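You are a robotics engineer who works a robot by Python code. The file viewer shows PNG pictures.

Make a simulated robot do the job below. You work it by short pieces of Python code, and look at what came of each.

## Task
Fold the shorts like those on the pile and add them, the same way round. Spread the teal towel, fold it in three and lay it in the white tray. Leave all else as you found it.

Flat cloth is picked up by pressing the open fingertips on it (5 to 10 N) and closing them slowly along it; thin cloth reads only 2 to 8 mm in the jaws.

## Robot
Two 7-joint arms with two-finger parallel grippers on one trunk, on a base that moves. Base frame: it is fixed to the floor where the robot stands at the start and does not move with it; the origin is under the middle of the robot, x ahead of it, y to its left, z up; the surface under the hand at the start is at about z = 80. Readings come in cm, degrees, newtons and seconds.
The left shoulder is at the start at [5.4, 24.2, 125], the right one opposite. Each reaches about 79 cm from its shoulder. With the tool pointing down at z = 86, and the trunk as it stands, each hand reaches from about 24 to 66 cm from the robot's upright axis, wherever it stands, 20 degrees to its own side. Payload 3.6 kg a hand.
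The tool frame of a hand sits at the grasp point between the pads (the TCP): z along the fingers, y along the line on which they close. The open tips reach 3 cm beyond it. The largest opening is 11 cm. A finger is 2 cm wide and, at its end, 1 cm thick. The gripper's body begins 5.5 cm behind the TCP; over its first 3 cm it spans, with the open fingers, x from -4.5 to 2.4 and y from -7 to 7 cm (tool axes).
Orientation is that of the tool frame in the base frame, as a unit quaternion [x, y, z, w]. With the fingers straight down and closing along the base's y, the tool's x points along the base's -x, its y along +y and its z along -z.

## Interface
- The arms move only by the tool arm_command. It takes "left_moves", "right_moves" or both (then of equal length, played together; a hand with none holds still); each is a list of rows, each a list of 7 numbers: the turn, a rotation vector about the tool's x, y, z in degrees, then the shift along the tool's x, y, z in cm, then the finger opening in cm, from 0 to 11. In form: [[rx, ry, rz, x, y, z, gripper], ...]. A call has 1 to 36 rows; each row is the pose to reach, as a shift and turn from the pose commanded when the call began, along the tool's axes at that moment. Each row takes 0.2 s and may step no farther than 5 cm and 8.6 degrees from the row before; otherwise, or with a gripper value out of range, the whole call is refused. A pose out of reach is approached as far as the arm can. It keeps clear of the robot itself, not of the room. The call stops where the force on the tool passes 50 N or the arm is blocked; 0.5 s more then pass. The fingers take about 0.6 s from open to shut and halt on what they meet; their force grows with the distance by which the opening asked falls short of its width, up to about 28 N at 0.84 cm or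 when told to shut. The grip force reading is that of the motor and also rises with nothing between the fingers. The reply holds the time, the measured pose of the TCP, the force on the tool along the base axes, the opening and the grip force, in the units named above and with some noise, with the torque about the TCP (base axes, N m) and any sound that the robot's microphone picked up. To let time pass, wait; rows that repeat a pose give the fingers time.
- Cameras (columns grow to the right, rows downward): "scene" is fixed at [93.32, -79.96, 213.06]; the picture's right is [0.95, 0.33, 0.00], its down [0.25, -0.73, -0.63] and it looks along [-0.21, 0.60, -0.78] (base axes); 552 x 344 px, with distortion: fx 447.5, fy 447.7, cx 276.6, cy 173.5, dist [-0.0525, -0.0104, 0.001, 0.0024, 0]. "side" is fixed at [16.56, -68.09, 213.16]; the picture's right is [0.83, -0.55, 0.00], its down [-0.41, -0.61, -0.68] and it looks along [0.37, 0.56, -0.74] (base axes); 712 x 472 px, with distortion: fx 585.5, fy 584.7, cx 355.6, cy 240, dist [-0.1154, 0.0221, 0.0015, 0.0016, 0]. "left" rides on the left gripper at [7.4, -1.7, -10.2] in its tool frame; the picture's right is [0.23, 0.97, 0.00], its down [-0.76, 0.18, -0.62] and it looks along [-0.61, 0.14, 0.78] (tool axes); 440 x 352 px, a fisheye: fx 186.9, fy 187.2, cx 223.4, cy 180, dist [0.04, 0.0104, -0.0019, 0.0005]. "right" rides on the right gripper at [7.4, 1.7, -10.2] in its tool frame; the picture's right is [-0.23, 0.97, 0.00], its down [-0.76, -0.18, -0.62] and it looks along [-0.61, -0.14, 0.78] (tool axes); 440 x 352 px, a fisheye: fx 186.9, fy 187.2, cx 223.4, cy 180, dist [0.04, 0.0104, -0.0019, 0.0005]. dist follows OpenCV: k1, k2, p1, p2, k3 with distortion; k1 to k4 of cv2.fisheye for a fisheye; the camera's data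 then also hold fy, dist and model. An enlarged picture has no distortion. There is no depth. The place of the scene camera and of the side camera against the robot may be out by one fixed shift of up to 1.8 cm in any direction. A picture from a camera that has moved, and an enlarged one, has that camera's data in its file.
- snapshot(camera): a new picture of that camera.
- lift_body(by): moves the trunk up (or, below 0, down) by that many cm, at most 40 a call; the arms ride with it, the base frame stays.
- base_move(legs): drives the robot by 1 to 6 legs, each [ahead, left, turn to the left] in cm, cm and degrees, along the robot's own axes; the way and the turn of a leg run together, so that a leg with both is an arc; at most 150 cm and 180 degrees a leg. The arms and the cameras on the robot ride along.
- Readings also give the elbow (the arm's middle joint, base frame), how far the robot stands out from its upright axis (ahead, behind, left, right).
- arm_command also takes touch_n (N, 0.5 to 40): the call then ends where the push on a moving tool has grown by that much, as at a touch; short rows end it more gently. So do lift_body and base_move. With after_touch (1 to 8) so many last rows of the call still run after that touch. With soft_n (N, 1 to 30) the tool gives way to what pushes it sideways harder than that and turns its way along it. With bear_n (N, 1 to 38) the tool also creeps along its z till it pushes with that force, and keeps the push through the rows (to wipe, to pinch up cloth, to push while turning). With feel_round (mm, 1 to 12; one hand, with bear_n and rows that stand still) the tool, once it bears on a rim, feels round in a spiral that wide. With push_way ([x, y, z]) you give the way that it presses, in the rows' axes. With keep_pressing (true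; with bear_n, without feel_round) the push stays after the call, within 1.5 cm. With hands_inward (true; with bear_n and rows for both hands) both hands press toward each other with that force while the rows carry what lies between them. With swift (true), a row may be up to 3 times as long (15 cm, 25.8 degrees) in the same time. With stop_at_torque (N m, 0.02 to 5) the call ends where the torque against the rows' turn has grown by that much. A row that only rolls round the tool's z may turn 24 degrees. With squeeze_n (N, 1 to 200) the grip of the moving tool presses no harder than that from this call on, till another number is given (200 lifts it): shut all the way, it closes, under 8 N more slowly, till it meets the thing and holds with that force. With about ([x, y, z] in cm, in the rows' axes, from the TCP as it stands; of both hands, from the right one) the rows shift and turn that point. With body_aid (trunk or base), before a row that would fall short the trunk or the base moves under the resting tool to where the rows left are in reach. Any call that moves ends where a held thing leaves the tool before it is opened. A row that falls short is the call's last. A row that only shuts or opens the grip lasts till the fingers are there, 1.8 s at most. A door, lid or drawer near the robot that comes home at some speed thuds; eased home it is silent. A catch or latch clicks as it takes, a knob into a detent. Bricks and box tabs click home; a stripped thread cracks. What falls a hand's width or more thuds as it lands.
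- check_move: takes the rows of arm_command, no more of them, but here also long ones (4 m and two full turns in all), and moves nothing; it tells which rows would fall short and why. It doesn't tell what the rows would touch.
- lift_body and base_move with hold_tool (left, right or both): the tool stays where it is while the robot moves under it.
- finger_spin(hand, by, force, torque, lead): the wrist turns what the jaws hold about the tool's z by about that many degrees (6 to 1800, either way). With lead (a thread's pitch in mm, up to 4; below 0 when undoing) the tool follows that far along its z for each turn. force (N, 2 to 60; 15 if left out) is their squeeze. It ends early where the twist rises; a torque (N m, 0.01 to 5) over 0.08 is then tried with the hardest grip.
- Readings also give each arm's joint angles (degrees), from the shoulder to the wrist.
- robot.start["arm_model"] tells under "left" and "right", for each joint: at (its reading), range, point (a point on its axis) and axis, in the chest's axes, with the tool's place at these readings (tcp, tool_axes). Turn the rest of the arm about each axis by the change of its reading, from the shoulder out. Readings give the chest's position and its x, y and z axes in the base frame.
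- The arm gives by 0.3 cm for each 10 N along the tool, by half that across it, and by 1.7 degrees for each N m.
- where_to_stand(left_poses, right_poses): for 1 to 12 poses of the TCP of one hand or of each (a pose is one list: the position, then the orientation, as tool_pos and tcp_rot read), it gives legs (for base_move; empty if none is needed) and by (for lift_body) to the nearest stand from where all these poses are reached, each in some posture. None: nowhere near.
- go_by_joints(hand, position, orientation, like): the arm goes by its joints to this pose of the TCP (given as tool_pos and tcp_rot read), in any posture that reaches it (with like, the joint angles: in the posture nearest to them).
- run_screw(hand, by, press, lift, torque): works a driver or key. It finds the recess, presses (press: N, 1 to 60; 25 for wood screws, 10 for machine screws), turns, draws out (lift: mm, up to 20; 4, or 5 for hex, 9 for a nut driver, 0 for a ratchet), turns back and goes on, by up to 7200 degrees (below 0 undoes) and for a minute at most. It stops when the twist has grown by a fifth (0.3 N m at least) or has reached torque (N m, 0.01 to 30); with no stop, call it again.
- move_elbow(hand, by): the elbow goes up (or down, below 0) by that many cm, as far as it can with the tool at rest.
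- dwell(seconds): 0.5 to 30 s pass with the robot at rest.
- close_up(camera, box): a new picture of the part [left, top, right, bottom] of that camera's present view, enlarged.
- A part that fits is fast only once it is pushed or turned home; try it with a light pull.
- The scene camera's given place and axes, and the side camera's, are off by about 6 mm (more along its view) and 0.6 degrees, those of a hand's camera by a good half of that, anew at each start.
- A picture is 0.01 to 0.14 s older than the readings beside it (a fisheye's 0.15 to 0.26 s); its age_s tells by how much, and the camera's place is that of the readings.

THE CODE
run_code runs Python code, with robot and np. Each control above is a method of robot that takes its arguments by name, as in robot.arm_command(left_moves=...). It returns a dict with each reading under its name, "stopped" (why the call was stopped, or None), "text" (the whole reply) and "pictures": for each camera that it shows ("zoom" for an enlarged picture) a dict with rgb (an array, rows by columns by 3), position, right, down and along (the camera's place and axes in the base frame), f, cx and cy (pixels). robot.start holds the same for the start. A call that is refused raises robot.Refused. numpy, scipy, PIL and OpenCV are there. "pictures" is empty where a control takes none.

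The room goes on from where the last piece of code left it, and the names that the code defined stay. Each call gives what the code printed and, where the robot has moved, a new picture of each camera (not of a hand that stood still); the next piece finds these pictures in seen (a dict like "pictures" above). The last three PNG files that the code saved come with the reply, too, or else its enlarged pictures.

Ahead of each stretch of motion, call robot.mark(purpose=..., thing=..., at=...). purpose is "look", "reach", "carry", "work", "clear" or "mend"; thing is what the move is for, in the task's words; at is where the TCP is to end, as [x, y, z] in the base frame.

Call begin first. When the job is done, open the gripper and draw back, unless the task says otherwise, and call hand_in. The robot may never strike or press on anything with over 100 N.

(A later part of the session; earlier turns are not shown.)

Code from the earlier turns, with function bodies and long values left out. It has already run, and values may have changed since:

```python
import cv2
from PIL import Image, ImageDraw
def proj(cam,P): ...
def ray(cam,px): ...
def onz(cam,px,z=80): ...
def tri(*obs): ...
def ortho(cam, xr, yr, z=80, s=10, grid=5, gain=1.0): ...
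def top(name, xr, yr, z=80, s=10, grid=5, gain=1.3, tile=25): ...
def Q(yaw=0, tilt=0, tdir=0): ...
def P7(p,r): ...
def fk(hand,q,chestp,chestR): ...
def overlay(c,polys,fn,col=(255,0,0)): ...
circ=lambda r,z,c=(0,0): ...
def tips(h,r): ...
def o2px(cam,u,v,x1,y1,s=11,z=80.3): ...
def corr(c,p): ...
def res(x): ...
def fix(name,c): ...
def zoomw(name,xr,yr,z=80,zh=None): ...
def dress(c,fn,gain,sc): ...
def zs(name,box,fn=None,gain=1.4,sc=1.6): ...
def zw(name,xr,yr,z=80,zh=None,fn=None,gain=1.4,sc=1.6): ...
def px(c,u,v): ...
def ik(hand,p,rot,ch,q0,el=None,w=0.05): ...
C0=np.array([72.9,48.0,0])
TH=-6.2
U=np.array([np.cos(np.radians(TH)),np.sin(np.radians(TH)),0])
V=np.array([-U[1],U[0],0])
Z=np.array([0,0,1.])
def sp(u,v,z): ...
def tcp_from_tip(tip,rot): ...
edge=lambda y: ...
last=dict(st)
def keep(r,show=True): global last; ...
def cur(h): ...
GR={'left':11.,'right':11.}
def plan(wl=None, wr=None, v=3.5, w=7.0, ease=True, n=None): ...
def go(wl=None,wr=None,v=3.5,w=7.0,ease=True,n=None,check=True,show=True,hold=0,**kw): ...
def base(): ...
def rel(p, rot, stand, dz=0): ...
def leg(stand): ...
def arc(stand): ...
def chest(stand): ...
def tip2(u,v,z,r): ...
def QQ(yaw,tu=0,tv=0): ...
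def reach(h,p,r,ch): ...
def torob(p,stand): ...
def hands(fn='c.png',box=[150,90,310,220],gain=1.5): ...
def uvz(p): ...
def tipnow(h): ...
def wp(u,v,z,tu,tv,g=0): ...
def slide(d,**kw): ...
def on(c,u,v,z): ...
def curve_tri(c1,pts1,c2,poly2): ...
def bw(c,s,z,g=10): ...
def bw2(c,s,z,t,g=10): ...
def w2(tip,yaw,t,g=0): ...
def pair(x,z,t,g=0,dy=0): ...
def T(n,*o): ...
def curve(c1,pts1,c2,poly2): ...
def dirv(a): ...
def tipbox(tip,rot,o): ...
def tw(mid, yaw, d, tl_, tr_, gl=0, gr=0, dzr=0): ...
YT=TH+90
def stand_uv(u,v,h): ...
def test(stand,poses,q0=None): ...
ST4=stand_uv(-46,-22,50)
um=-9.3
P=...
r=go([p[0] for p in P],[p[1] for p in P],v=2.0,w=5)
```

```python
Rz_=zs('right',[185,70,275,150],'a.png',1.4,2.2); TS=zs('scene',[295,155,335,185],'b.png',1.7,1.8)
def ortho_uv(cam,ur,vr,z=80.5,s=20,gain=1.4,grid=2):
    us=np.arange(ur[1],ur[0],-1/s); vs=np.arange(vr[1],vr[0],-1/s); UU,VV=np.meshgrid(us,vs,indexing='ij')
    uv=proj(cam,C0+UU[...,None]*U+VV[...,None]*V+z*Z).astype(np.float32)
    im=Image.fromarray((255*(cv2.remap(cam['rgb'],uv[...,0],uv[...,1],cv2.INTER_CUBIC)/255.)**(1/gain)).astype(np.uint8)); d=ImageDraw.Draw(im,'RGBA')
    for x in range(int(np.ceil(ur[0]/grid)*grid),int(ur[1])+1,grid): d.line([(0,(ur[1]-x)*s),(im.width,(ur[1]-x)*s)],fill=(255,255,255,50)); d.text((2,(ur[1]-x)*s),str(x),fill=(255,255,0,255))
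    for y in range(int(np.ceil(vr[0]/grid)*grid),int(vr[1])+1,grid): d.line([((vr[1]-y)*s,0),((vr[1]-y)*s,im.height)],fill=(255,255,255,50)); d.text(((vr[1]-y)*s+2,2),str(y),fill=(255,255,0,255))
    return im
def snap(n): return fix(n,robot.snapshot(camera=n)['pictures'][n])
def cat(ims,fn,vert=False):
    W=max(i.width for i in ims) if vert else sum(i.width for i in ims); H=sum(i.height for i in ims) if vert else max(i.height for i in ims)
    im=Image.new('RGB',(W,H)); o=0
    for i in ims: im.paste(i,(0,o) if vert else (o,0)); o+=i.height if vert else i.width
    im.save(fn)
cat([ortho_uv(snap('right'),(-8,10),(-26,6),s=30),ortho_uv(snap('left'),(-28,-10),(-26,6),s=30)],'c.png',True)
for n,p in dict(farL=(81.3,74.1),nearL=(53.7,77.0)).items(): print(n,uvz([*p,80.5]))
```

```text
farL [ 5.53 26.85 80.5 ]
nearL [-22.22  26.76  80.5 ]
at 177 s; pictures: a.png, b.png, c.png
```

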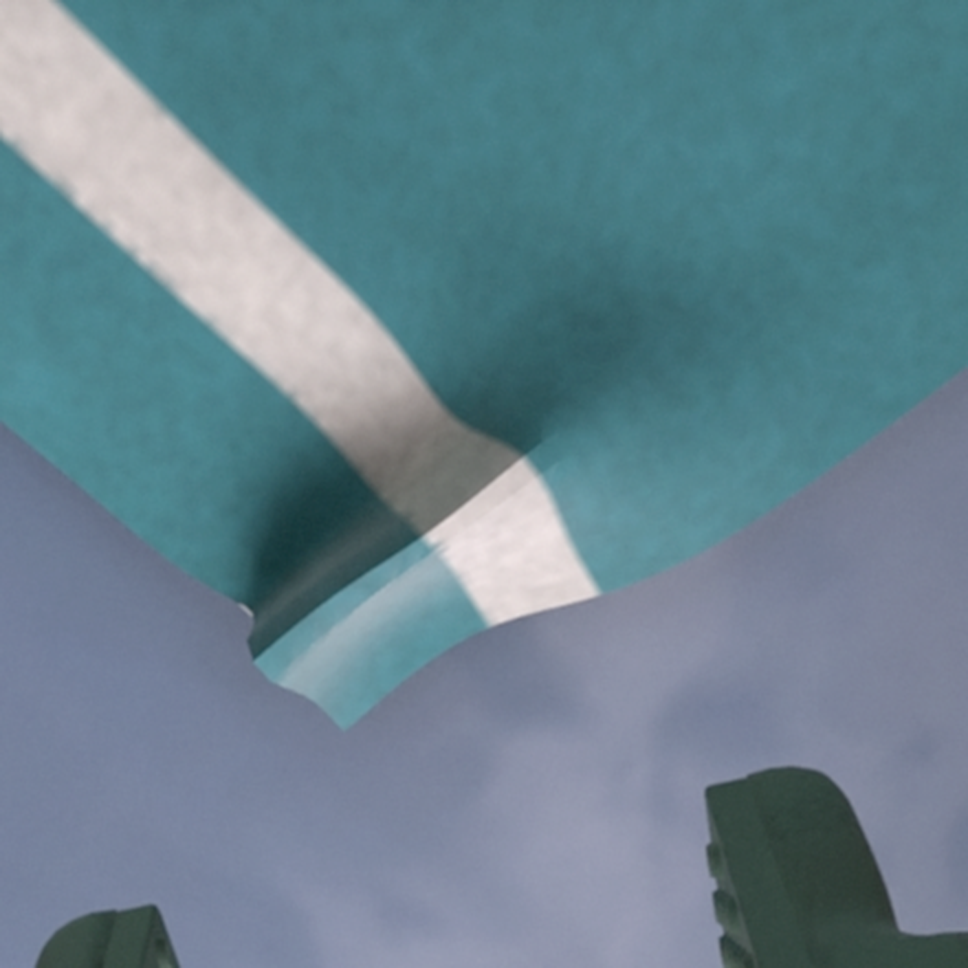

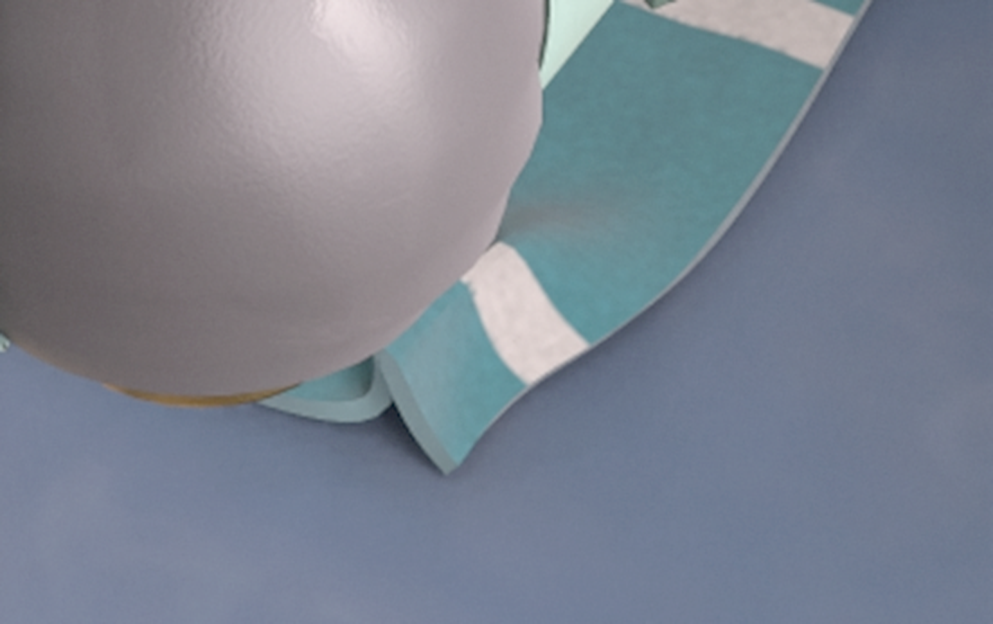

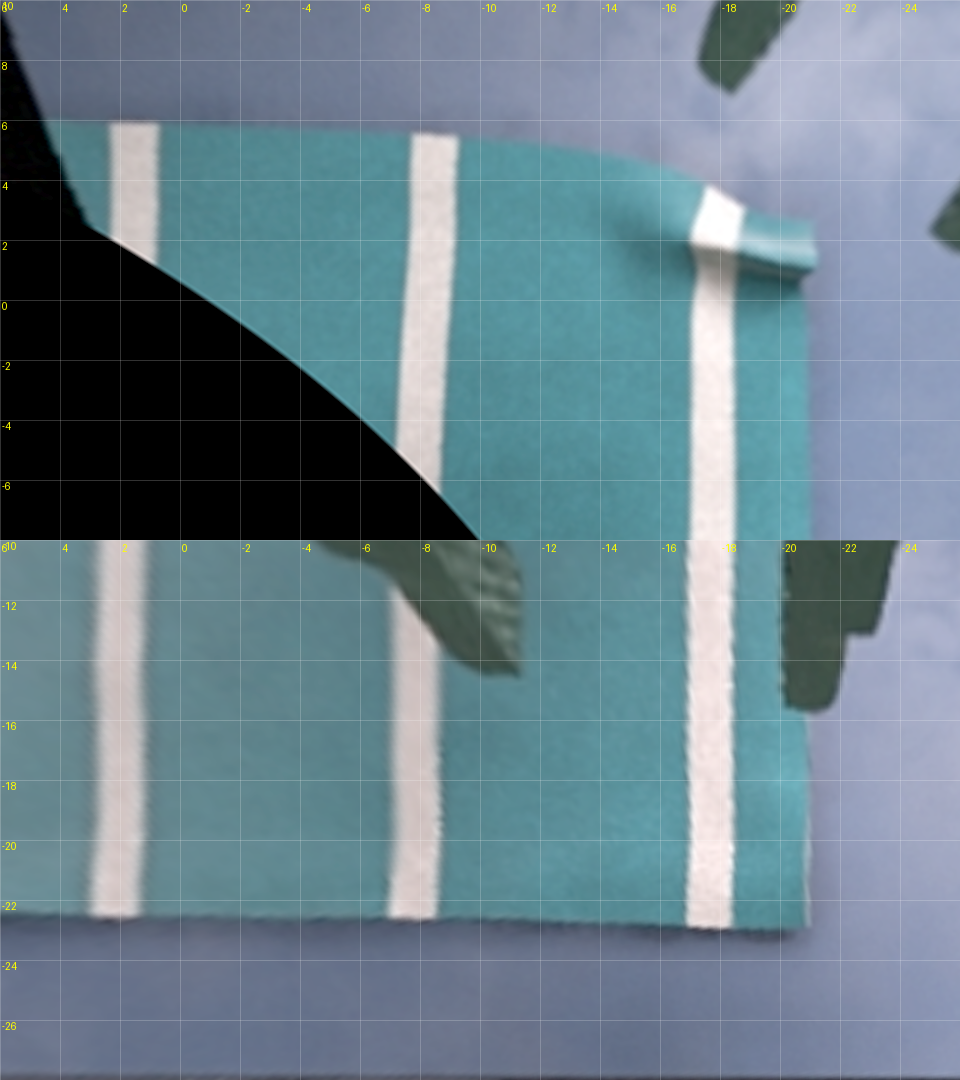

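```python
def fw(u,v,z,tu,tv,g=0): r=QQ(TH,tu,tv); return (tip2(u,v,z,r),r,g)
q0={'left':np.array(last['left_joint angles']),'right':np.array([95,35,-105,75,-118,80,-105.])}
for st_ in [(-47.5,-25,25),(-47.5,-22,20),(-47.5,-28,30),(-47.5,-30,35)]:
    print(st_)
    test(stand_uv(*st_),[(fw(-20.3,-17,80.5,0,0),fw(3.2,-17,80.5,15,0)),(fw(-20.3,5,82.5,0,-15),fw(3.2,5,82.5,15,-15))],q0)
print('fold 2')
for st_ in [(-46.5,-13,25),(-46.5,-16,30)]:
    print(st_)
    test(stand_uv(*st_),[(fw(-20.3,24.5,80.5,0,0),fw(3.2,24.5,80.5,15,0)),(fw(-20.3,-1,83,0,18),fw(3.2,-1,83,15,18))],q0)
```

```text
(-47.5, -25, 25)
 | left d40.5 e0.0 q[73, -1, -99, 107, 98, -110, 115] wr[ 27.  -7. 102.] el[ 46.  62. 104.] | right d39.7 e0.0 q[94, 37, -115, 109, -142, 83, -91] wr[ 43. -16. 102.] el[ 70.   5. 115.]
 | left d38.1 e0.0 q[67, 41, -78, 113, 106, -98, 67] wr[ 42.  16. 104.] el[ 31.  79. 105.] | right d60.5 e0.4 q[83, -20, -92, 23, -151, 106, -138] wr[ 56.   7. 103.] el[ 59.  33. 110.]
(-47.5, -22, 20)
 | left d40.3 e0.0 q[73, -2, -100, 107, 98, -110, 121] wr[ 27.  -8. 102.] el[ 49.  62. 104.] | right d39.9 e0.0 q[95, 35, -115, 108, -142, 82, -94] wr[ 43. -15. 102.] el[ 69.   5. 115.]
 | left d35.3 e0.0 q[67, 45, -80, 120, 102, -94, 74] wr[ 39.  17. 104.] el[ 35.  82. 105.] | right d60.0 e0.3 q[82, -20, -92, 29, -154, 108, -138] wr[ 54.   9. 103.] el[ 59.  33. 110.]
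(-47.5, -28, 30)
 | left d41.0 e0.0 q[73, -1, -98, 106, 98, -110, 108] wr[ 28.  -7. 102.] el[ 42.  61. 104.] | right d39.7 e0.0 q[94, 39, -115, 109, -143, 84, -89] wr[ 43. -18. 102.] el[ 72.   6. 114.]
 | left d41.2 e0.0 q[67, 36, -76, 105, 109, -101, 60] wr[ 45.  15. 104.] el[ 29.  75. 104.] | right d61.1 e0.6 q[83, -20, -93, 16, -148, 104, -138] wr[ 58.   4. 103.] el[ 58.  33. 110.]
(-47.5, -30, 35)
 | left d42.0 e0.0 q[73, -2, -97, 103, 99, -110, 101] wr[ 29.  -8. 102.] el[ 39.  60. 104.] | right d39.0 e0.0 q[94, 43, -115, 111, -143, 85, -87] wr[ 42. -20. 102.] el[ 73.   6. 115.]
 | left d44.0 e0.0 q[68, 30, -75, 97, 111, -105, 55] wr[ 47.  13. 104.] el[ 27.  72. 104.] | right d60.8 e0.3 q[85, -19, -107, 12, -131, 101, -138] wr[ 60.   1. 103.] el[ 57.  34. 110.]
fold 2
(-46.5, -13, 25)
 | left d38.3 e0.0 q[72, 45, -87, 112, 98, -100, 68] wr[ 42.  18. 102.] el[ 33.  92. 107.] | right d62.2 e1.8 q[81, -20, -90, 25, -143, 84, -123] wr[ 55.   8. 102.] el[ 61.  45. 109.]
 | left d40.4 e0.0 q[90, -10, -111, 107, 113, -113, 127] wr[ 25.  -9. 104.] el[ 52.  70. 112.] | right d36.9 e0.0 q[71, 45, -84, 116, -158, 85, -97] wr[ 40. -18. 103.] el[ 70.  12. 107.]
(-46.5, -16, 30)
 | left d41.4 e0.0 q[73, 40, -84, 104, 99, -101, 60] wr[ 45.  17. 102.] el[ 30.  89. 107.] | right d62.8 e2.0 q[81, -20, -90, 19, -140, 83, -123] wr[ 57.   5. 102.] el[ 60.  45. 109.]
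 | left d40.6 e0.0 q[90, -9, -110, 107, 111, -114, 121] wr[ 26.  -9. 104.] el[ 49.  70. 112.] | right d36.8 e0.0 q[71, 47, -85, 116, -159, 86, -93] wr[ 40. -19. 103.] el[ 72.  12. 107.]
at 177 s; pictures: none, as the robot has not moved
```

```python
rL=Q(TH); rR=Q(TH)
pL=tip2(-20.4,-17.8,80.9,rL)
# right: the +V finger comes down on the pleat's outer slope
hov=tip2(1.9,-19.6-2.75,84.0,rR); dn=tip2(2.7,-19.6-2.75,80.85,rR)
robot.mark(purpose='work',thing='teal towel: smooth the corner pleat',at=dn.tolist())
r=go([(pL+[0,0,3],rL,4.5),(pL,rL,4.5)],[(hov,rR,4.5),(dn,rR,4.5)],v=2.0)
rows=[[0,0,0,0,0,0,4.5]]*6
keep(robot.arm_command(left_moves=rows,right_moves=rows,bear_n=7))
hands(box=[150,70,310,210],gain=1.4)
```

```text
t 179.7 stopped: None base [20.6, 5.71, 45.9] chest [24.44, 9.95, 117.88]
  left [50.63, 32.56, 83.91] F [-1.9, -0.5, 1.6] open 4.49 gf 0.0 elb [27.0, 49.08, 103.51] q [71.9, 7.6, -86.9, 94.9, 99.8, -112.0, 70.5]
  right [73.09, 25.55, 83.79] F [-0.6, -0.4, 0.3] open 4.39 gf 0.0 elb [73.99, -0.51, 115.59] q [97.1, 41.5, -114.8, 92.9, -113.8, 75.3, -96.6]
   ["left joints allow a turn about the tool's z of: [240.0, -100.0]", "right joints allow a turn about the tool's z of: [300.0, -80.0]"]
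t 181.2 stopped: None base [20.6, 5.71, 45.9] chest [24.33, 9.88, 117.87]
  left [50.65, 32.54, 83.47] F [-2.8, 0.4, 8.0] open 4.49 gf 0.2 elb [26.9, 48.91, 103.19] q [71.3, 7.5, -87.0, 94.2, 99.0, -111.5, 69.8]
  right [73.14, 25.53, 83.32] F [-0.1, -1.4, 6.0] open 4.39 gf 0.0 elb [73.9, -0.51, 115.2] q [96.3, 41.5, -114.7, 92.4, -114.0, 74.5, -96.5]
   ["left joints allow a turn about the tool's z of: [240.0, -100.0]", "right joints allow a turn about the tool's z of: [300.0, -80.0]"]
at 181 s; pictures: scene, right, left, side, c.png
```

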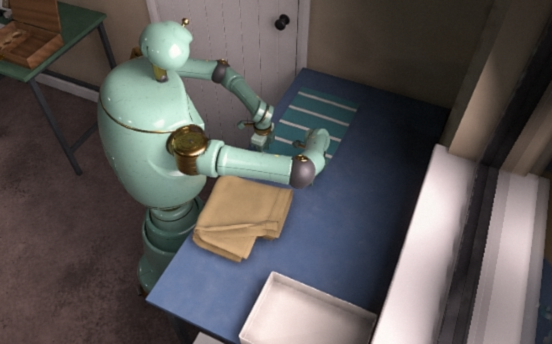

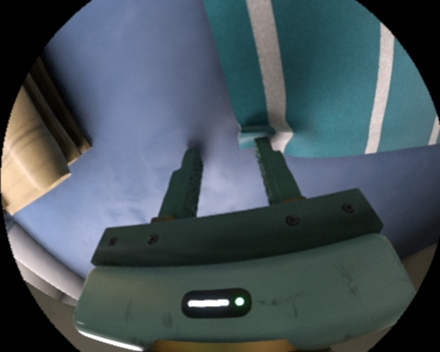

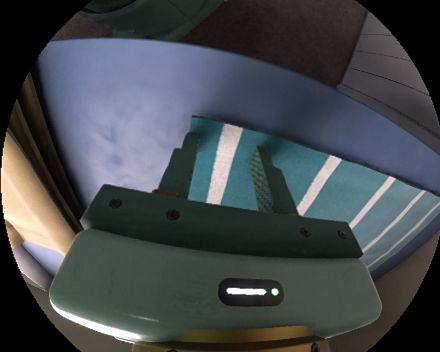

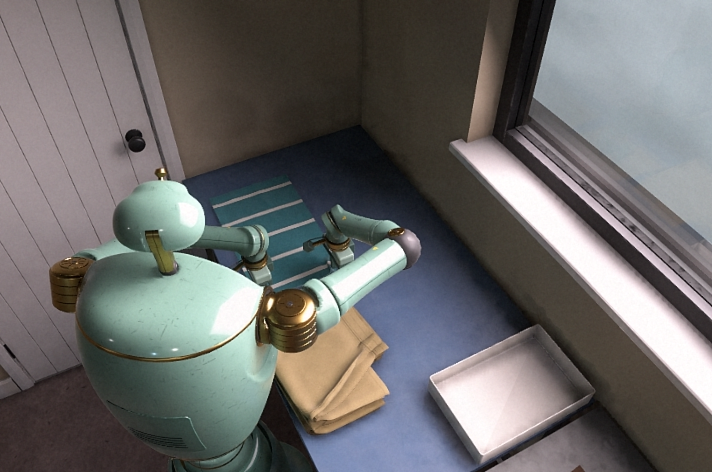

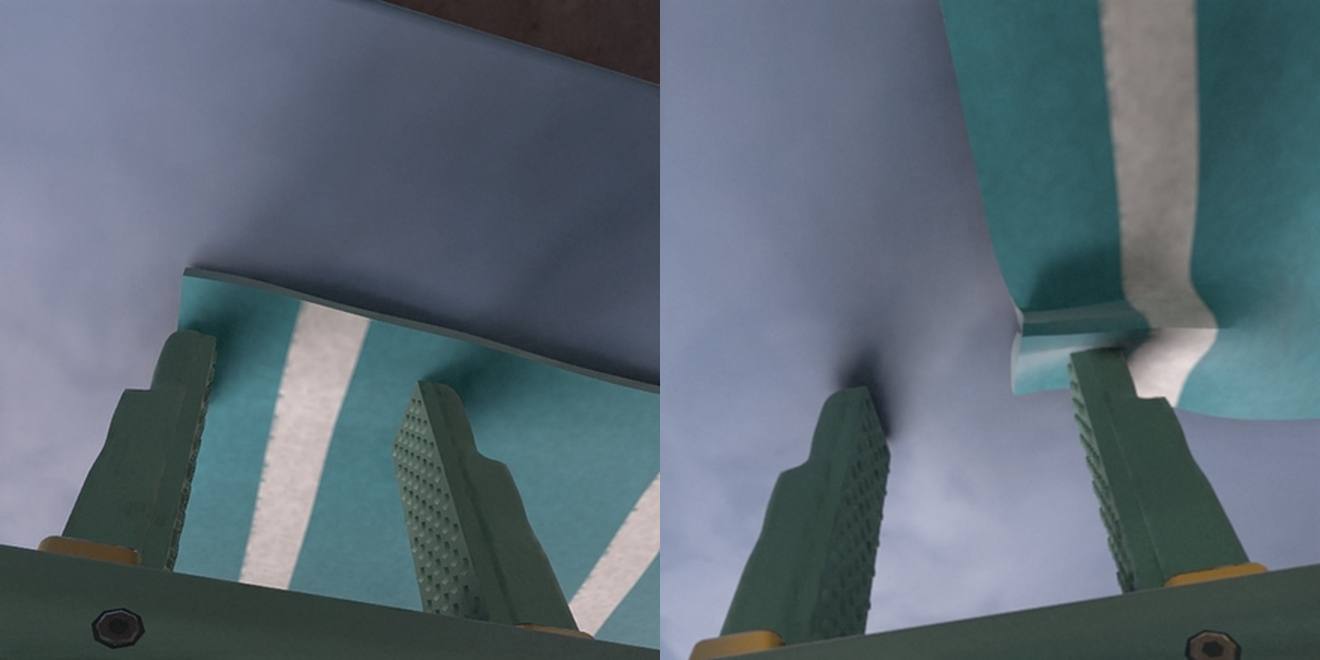

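```python
n=8
rows=[[0,0,0,-3.2*(i+1)/n,0,0,4.5] for i in range(n)]
keep(robot.arm_command(right_moves=rows,bear_n=6))
hands(box=[150,70,310,210],gain=1.4)
```

```text
t 183.1 stopped: None base [20.6, 5.71, 45.9] chest [24.32, 9.9, 117.87]
  left [50.66, 32.55, 83.48] F [-1.6, -0.3, 6.3] open 4.49 gf 0.0 elb [26.9, 48.89, 103.31] q [71.4, 7.5, -87.0, 94.2, 99.0, -111.5, 69.8]
  right [76.16, 25.24, 83.28] F [-3.7, -0.3, 5.1] open 4.39 gf 0.0 elb [74.0, -0.79, 115.1] q [96.0, 42.0, -114.3, 86.6, -111.0, 74.3, -103.5]
   ["right joints allow a turn about the tool's z of: [300.0, -70.0]"]
at 183 s; pictures: scene, right, side, c.png
```

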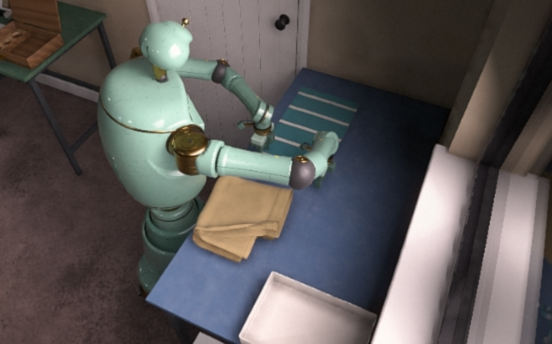

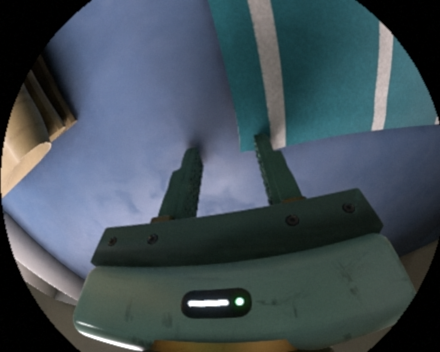

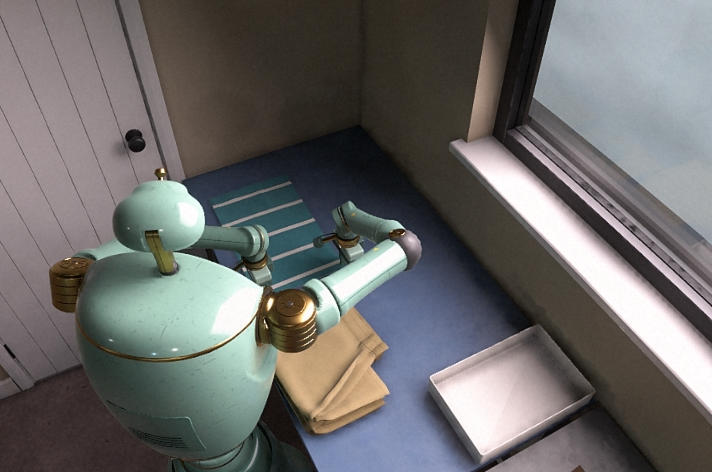

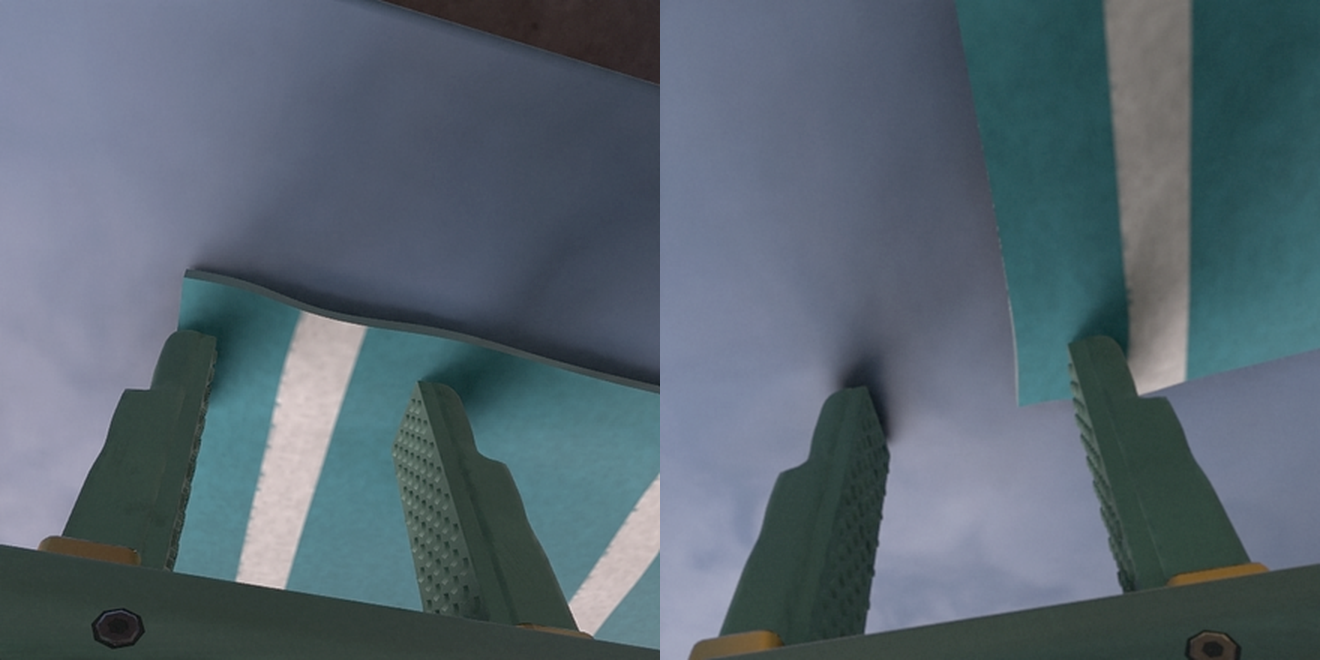

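```python
Rz_=zs('right',[150,70,310,210],None,1.4,1.5)
cr=uvz(on(Rz_,1019-660,405,80.4)); print(cr,uvz(on(Rz_,960-660,10,80.4)))
p,r=cur('right'); pR=tip2(cr[0]-2.2,cr[1]+0.8+2.25,80.9,rR)
robot.mark(purpose='reach',thing='teal towel, right end corners',at=pR.tolist())
go(None,[(p+[0,0,1.8],rR,4.5),(pR+[0,0,1.4],rR,4.5),(pR-[0,0,0.2],rR,4.5)],v=1.6)
rows=[[0,0,0,0,0,0,4.5]]*5
keep(robot.arm_command(left_moves=rows,right_moves=rows,bear_n=8))
hands(box=[150,70,310,210],gain=1.4)
```

```text
[  5.8  -20.91  80.4 ] [ -1.46 -20.59  80.4 ]
t 185.2 stopped: None base [20.6, 5.71, 45.9] chest [24.37, 9.91, 117.87]
  left [50.68, 32.54, 83.48] F [-2.6, -0.5, 6.3] open 4.49 gf 0.1 elb [26.99, 48.9, 103.3] q [71.4, 7.5, -87.0, 94.2, 99.0, -111.5, 69.9]
  right [74.69, 29.84, 83.48] F [-0.8, -1.0, 1.9] open 4.39 gf 0.0 elb [72.9, 3.81, 114.81] q [95.4, 33.4, -113.3, 80.0, -110.5, 76.7, -102.4]
   ["right joints allow a turn about the tool's z of: [300.0, -70.0]"]
t 186.4 stopped: None base [20.6, 5.71, 45.9] chest [24.33, 9.88, 117.87]
  left [50.65, 32.52, 83.47] F [-0.5, 0.5, 6.9] open 4.49 gf 0.1 elb [26.89, 48.99, 103.19] q [71.3, 7.5, -87.0, 94.3, 98.8, -111.5, 69.9]
  right [74.69, 29.82, 83.35] F [-1.3, -2.5, 8.6] open 4.39 gf 0.1 elb [72.89, 3.79, 114.7] q [95.2, 33.4, -113.2, 79.8, -110.5, 76.5, -102.4]
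   ["left joints allow a turn about the tool's z of: [240.0, -100.0]", "right joints allow a turn about the tool's z of: [300.0, -70.0]"]
at 186 s; pictures: scene, right, side, c.png
```

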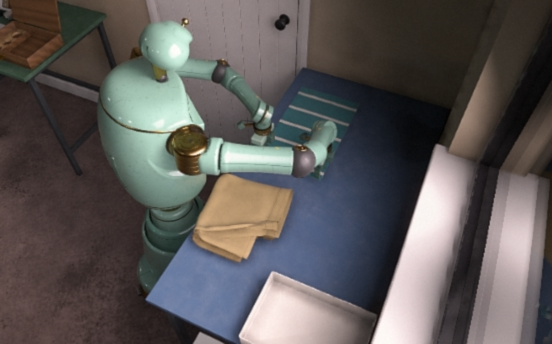

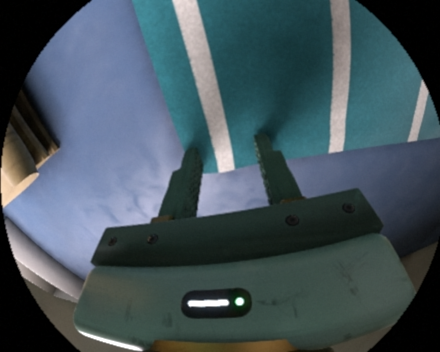

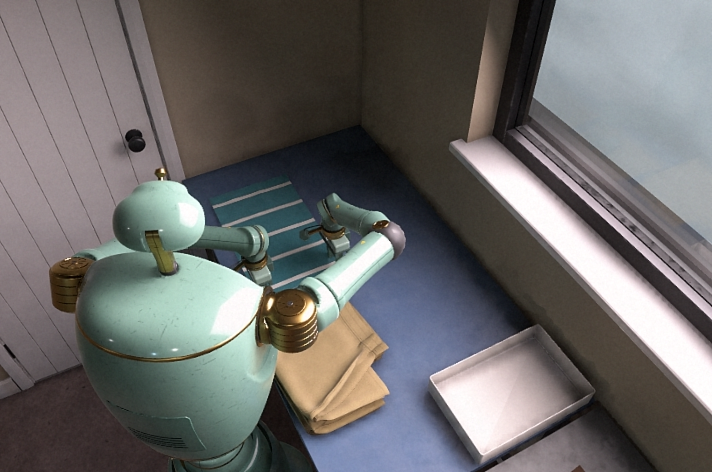

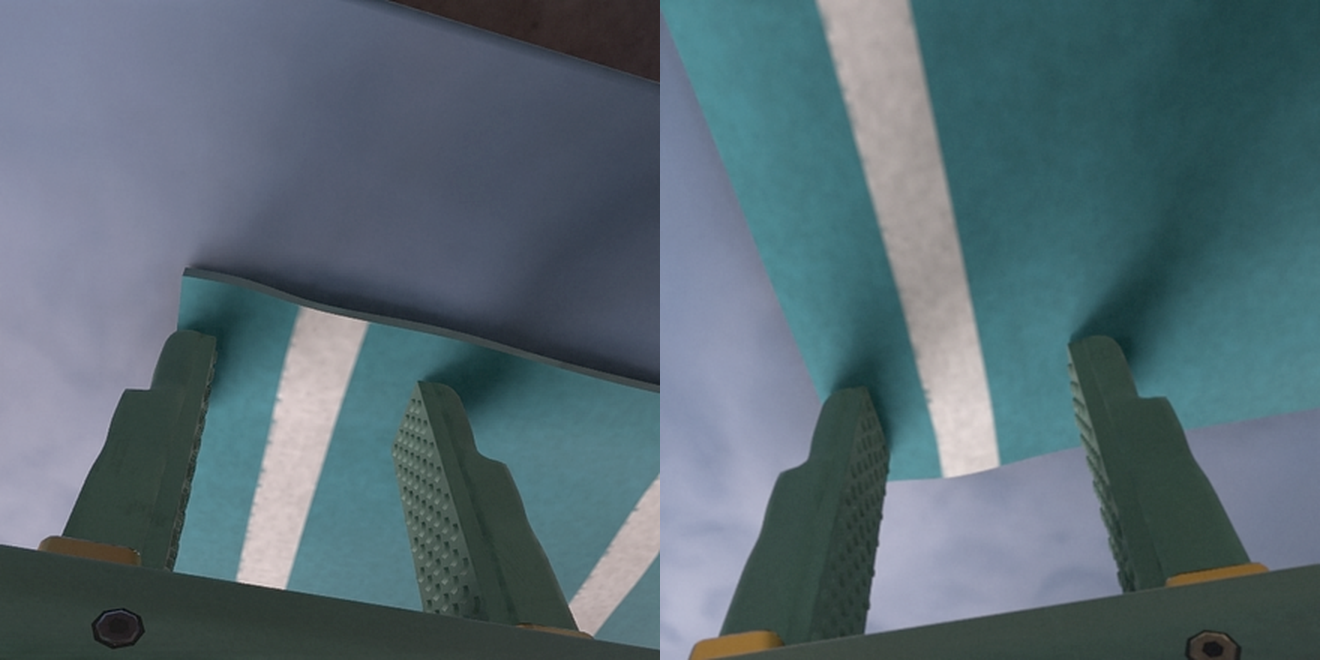

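```python
n=10
rows=[[0,0,0,0,2.0*min(1,(i+1)/n),0,round(4.5-4.2*min(1,(i+1)/n),2)] for i in range(n+2)]
keep(robot.arm_command(left_moves=rows,right_moves=rows,bear_n=8)); GR.update(left=0.3,right=0.3)
hands(box=[150,70,310,210],gain=1.4)
print(uvz(tipnow('left')),uvz(tipnow('right')))
```

```text
t 189.2 stopped: None base [20.61, 5.71, 45.9] chest [24.33, 9.84, 117.87]
  left [50.87, 34.33, 83.52] F [-0.9, -2.0, 6.7] open 0.58 gf 9.0 elb [26.31, 49.6, 103.38] q [71.4, 9.2, -85.7, 93.0, 99.2, -110.7, 66.1]
  right [74.85, 31.65, 83.36] F [-0.6, -2.7, 8.4] open 0.54 gf 7.1 elb [72.21, 5.7, 114.4] q [94.7, 29.6, -112.8, 74.6, -109.3, 77.5, -104.6]
   ["left joints allow a turn about the tool's z of: [240.0, -110.0]", "right joints allow a turn about the tool's z of: [300.0, -70.0]"]
[-20.43 -15.99  80.52] [  3.74 -16.07  80.36]
at 189 s; pictures: scene, right, left, side, c.png
```

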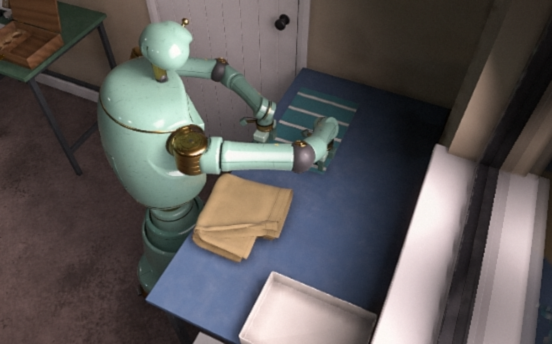

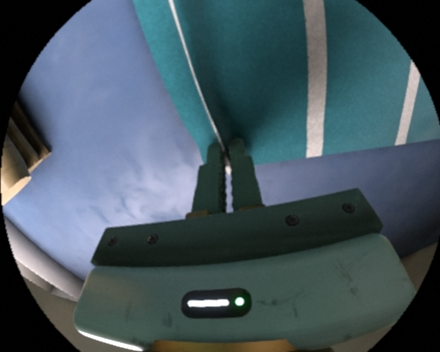

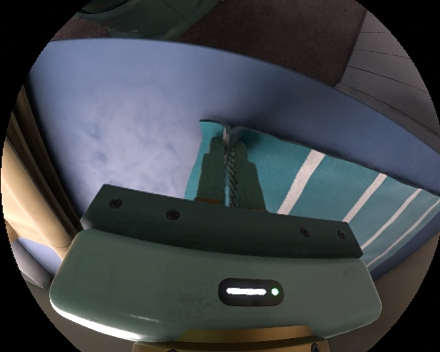

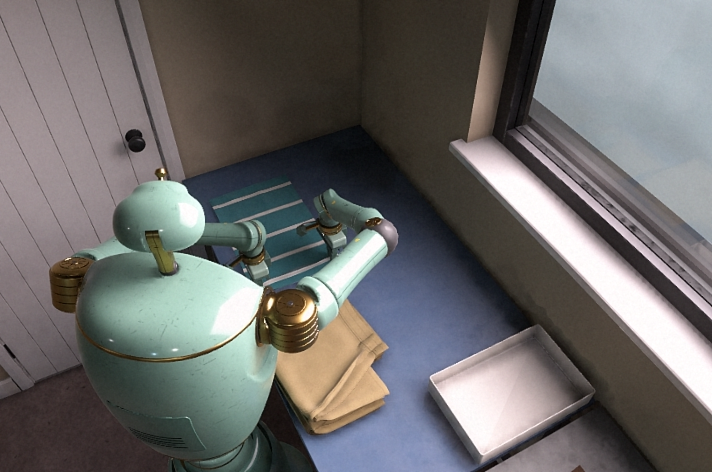

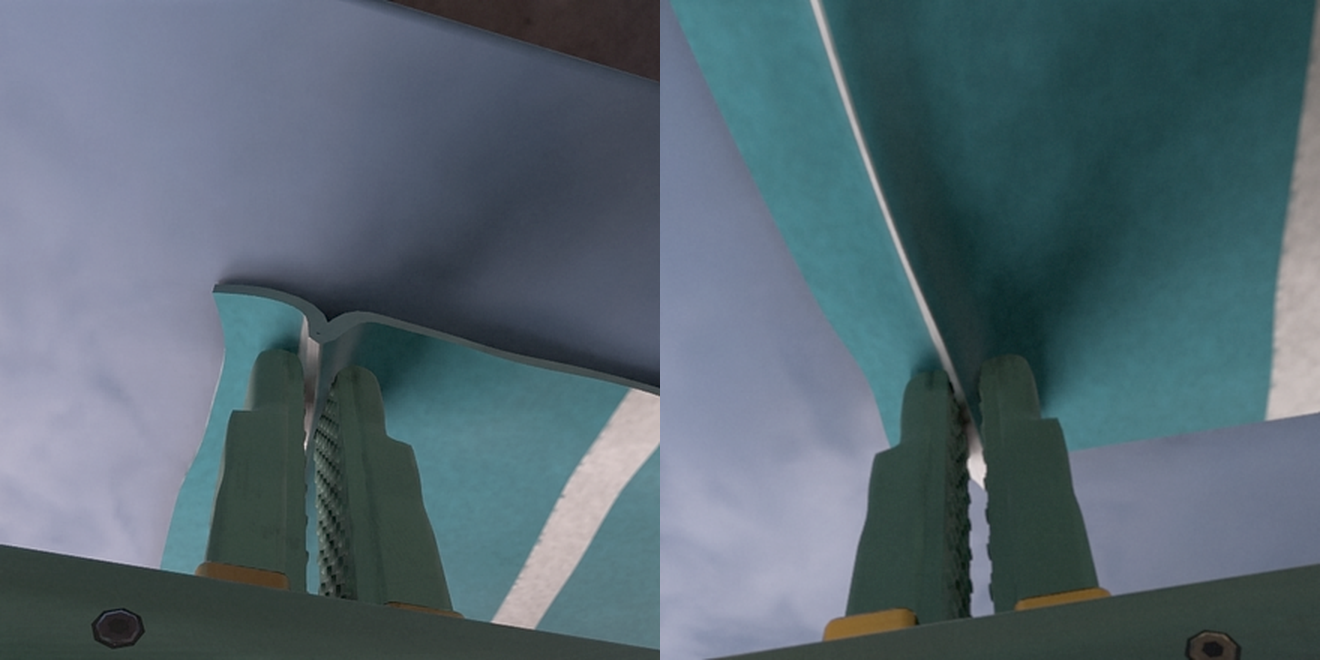

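```python
uL,uR=-20.3,3.6
robot.mark(purpose='work',thing='teal towel: fold the right third over',at=fw(uL,4.2,82.2,0,0)[0].tolist())
r=go([fw(uL,-15.4,83.5,0,0,.3),fw(uL,-12.3,87.8,0,0,.3)],[fw(uR,-15.4,83.4,2,0,.3),fw(uR,-12.3,87.7,8,0,.3)],v=1.8)
if r and not r['stopped']:
    r=slide(14*V+0.0*U)
    print(uvz(tipnow('left')),uvz(tipnow('right')))
    hands(box=[110,50,330,220],gain=1.4)
```

```text
t 191.7 stopped: None base [20.6, 5.71, 45.9] chest [24.42, 9.96, 117.86]
  left [51.38, 38.08, 90.48] F [-1.3, -0.6, 1.1] open 0.54 gf 7.6 elb [26.2, 52.21, 108.4] q [81.0, 12.6, -83.4, 95.4, 110.9, -115.5, 67.6]
  right [74.89, 35.53, 90.38] F [-0.3, -0.6, 0.2] open 0.54 gf 7.3 elb [71.1, 8.4, 118.71] q [103.4, 24.3, -114.1, 74.6, -112.0, 84.6, -102.1]
   ["left joints allow a turn about the tool's z of: [260.0, -110.0]", "right joints allow a turn about the tool's z of: [290.0, -70.0]"]
t 194.0 stopped: None base [21.99, 19.87, 46.0] chest [25.92, 23.88, 117.87]
  left [52.9, 52.05, 90.47] F [-2.0, -0.3, 1.3] open 0.54 gf 7.9 elb [27.69, 66.21, 108.41] q [81.0, 12.6, -83.4, 95.4, 110.9, -115.5, 67.6]
  right [76.41, 49.51, 90.4] F [-0.7, -0.1, 0.3] open 0.54 gf 7.4 elb [72.69, 22.4, 118.71] q [103.4, 24.3, -114.1, 74.6, -112.0, 84.5, -102.1]
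[-20.32   1.88  87.47] [ 3.72  1.88 87.43]
at 194 s; pictures: scene, right, left, side, c.png
```

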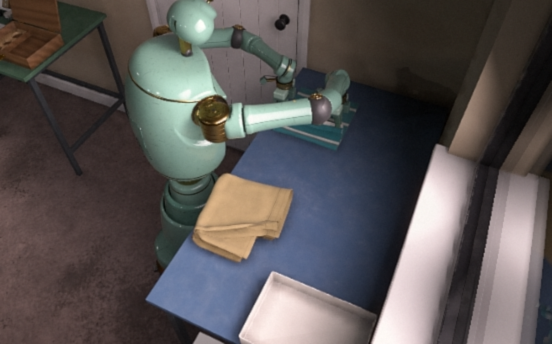

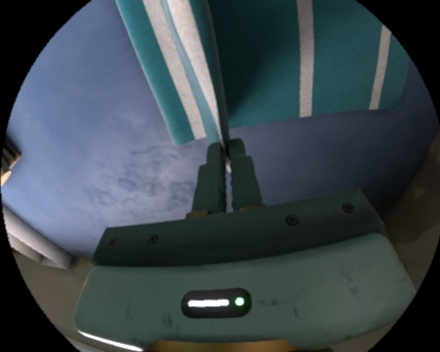

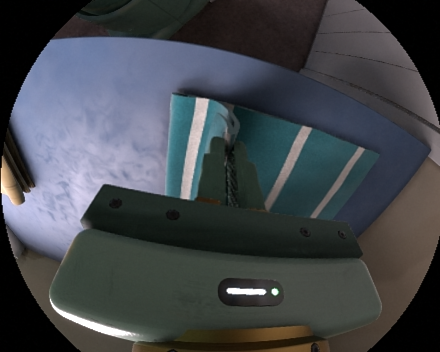

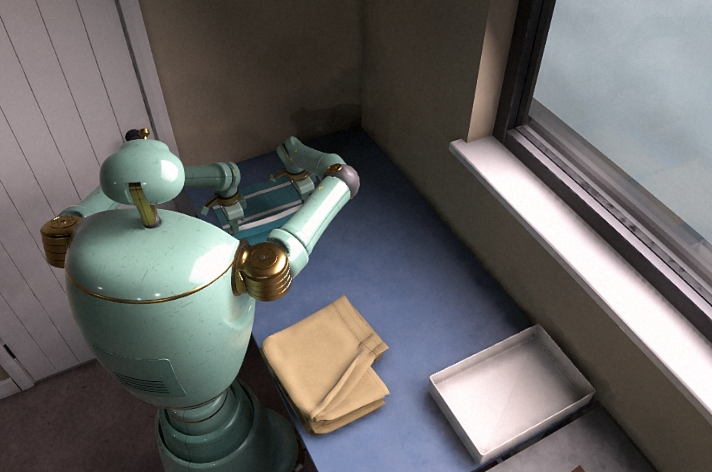

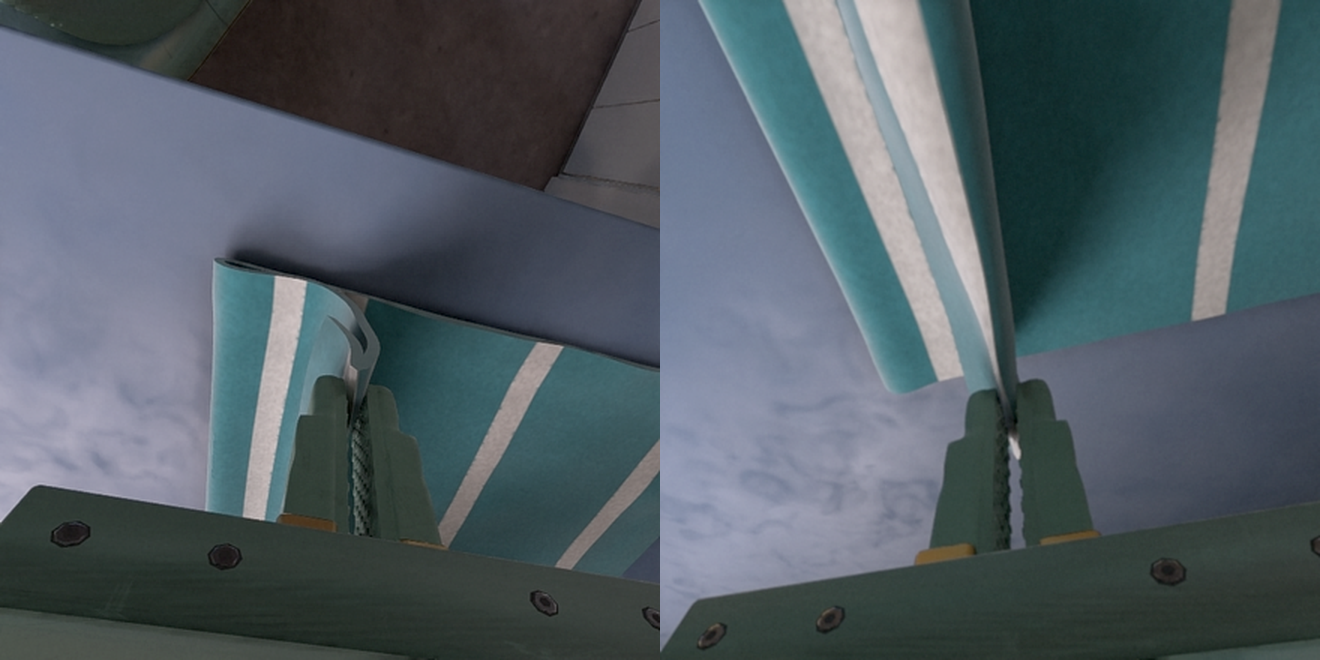

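```python
cat([ortho_uv(snap('right'),(-6,10),(-10,30),z=80.9,s=26),ortho_uv(snap('left'),(-28,-12),(-10,30),z=80.9,s=26)],'c.png',True)
zs('left',[160,80,270,170],'a.png',1.5,2);
```

```text
at 194 s; pictures: c.png, a.png
```

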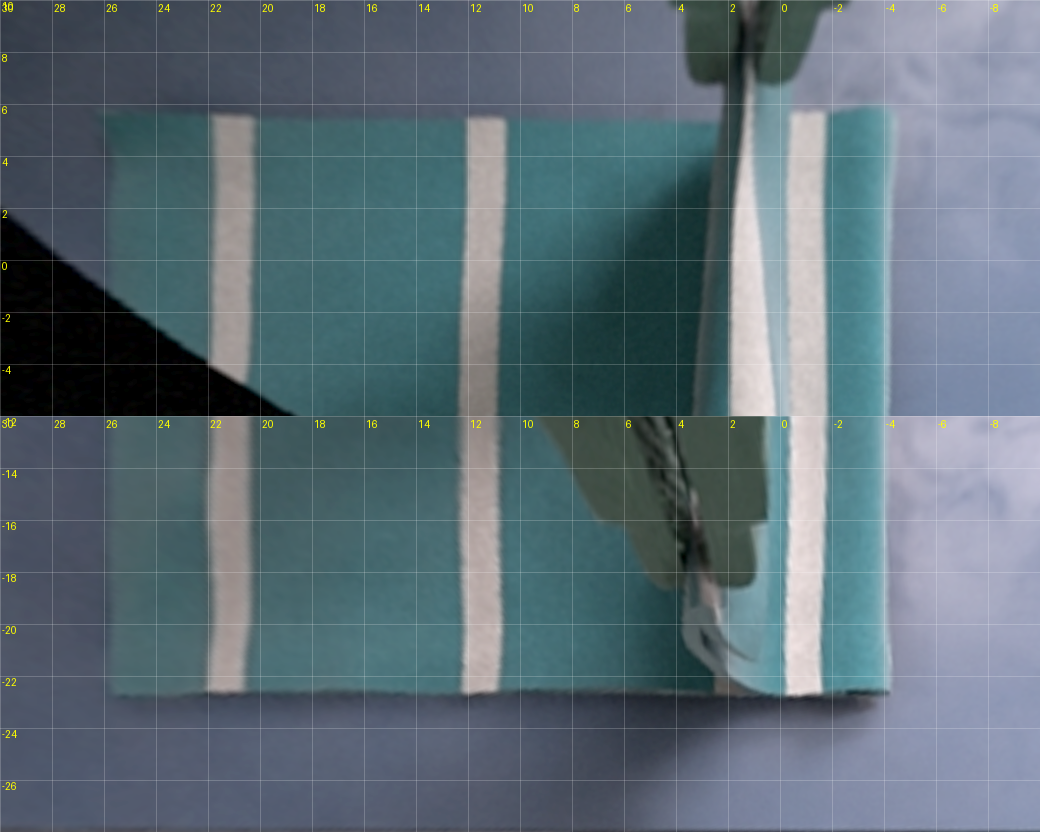

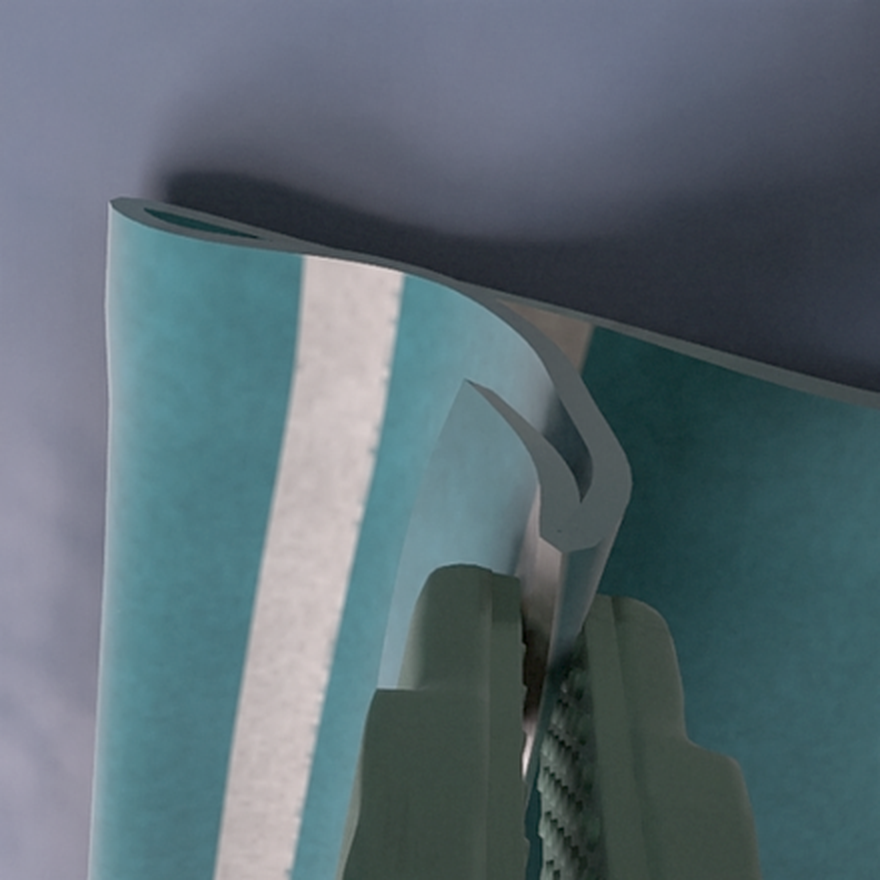

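```python
path=[(-1.0,89.6),(-3.2,90.2),(-1.5,88.3),(1.5,85.3),(4.2,82.3)]
robot.mark(purpose='work',thing='teal towel: fold the right third over',at=fw(uL,4.2,82.3,0,0)[0].tolist())
r=go([fw(uL,v,z,0,0,.3) for v,z in path],[fw(uR,v,z-0.1,8,0,.3) for v,z in path],v=1.6)
cat([ortho_uv(snap('right'),(-6,10),(-10,30),z=80.9,s=26),ortho_uv(snap('left'),(-28,-12),(-10,30),z=80.9,s=26)],'c.png',True)
hands('a.png',box=[130,70,320,210],gain=1.4)
```

```text
t 197.6 stopped: None base [21.98, 19.85, 46.0] chest [25.92, 23.9, 117.91]
  left [53.17, 54.39, 85.31] F [-1.5, -0.3, 1.7] open 0.54 gf 8.0 elb [26.51, 65.6, 105.1] q [74.4, 13.4, -82.6, 89.1, 102.2, -110.8, 57.8]
  right [76.51, 51.85, 85.14] F [-0.7, -0.7, 0.3] open 0.54 gf 6.4 elb [70.8, 25.41, 114.99] q [96.1, 17.9, -113.9, 63.1, -112.2, 80.0, -103.4]
   ["left joints allow a turn about the tool's z of: [230.0, -120.0]", "right joints allow a turn about the tool's z of: [290.0, -70.0]"]
at 198 s; pictures: scene, right, left, side, c.png, a.png
```

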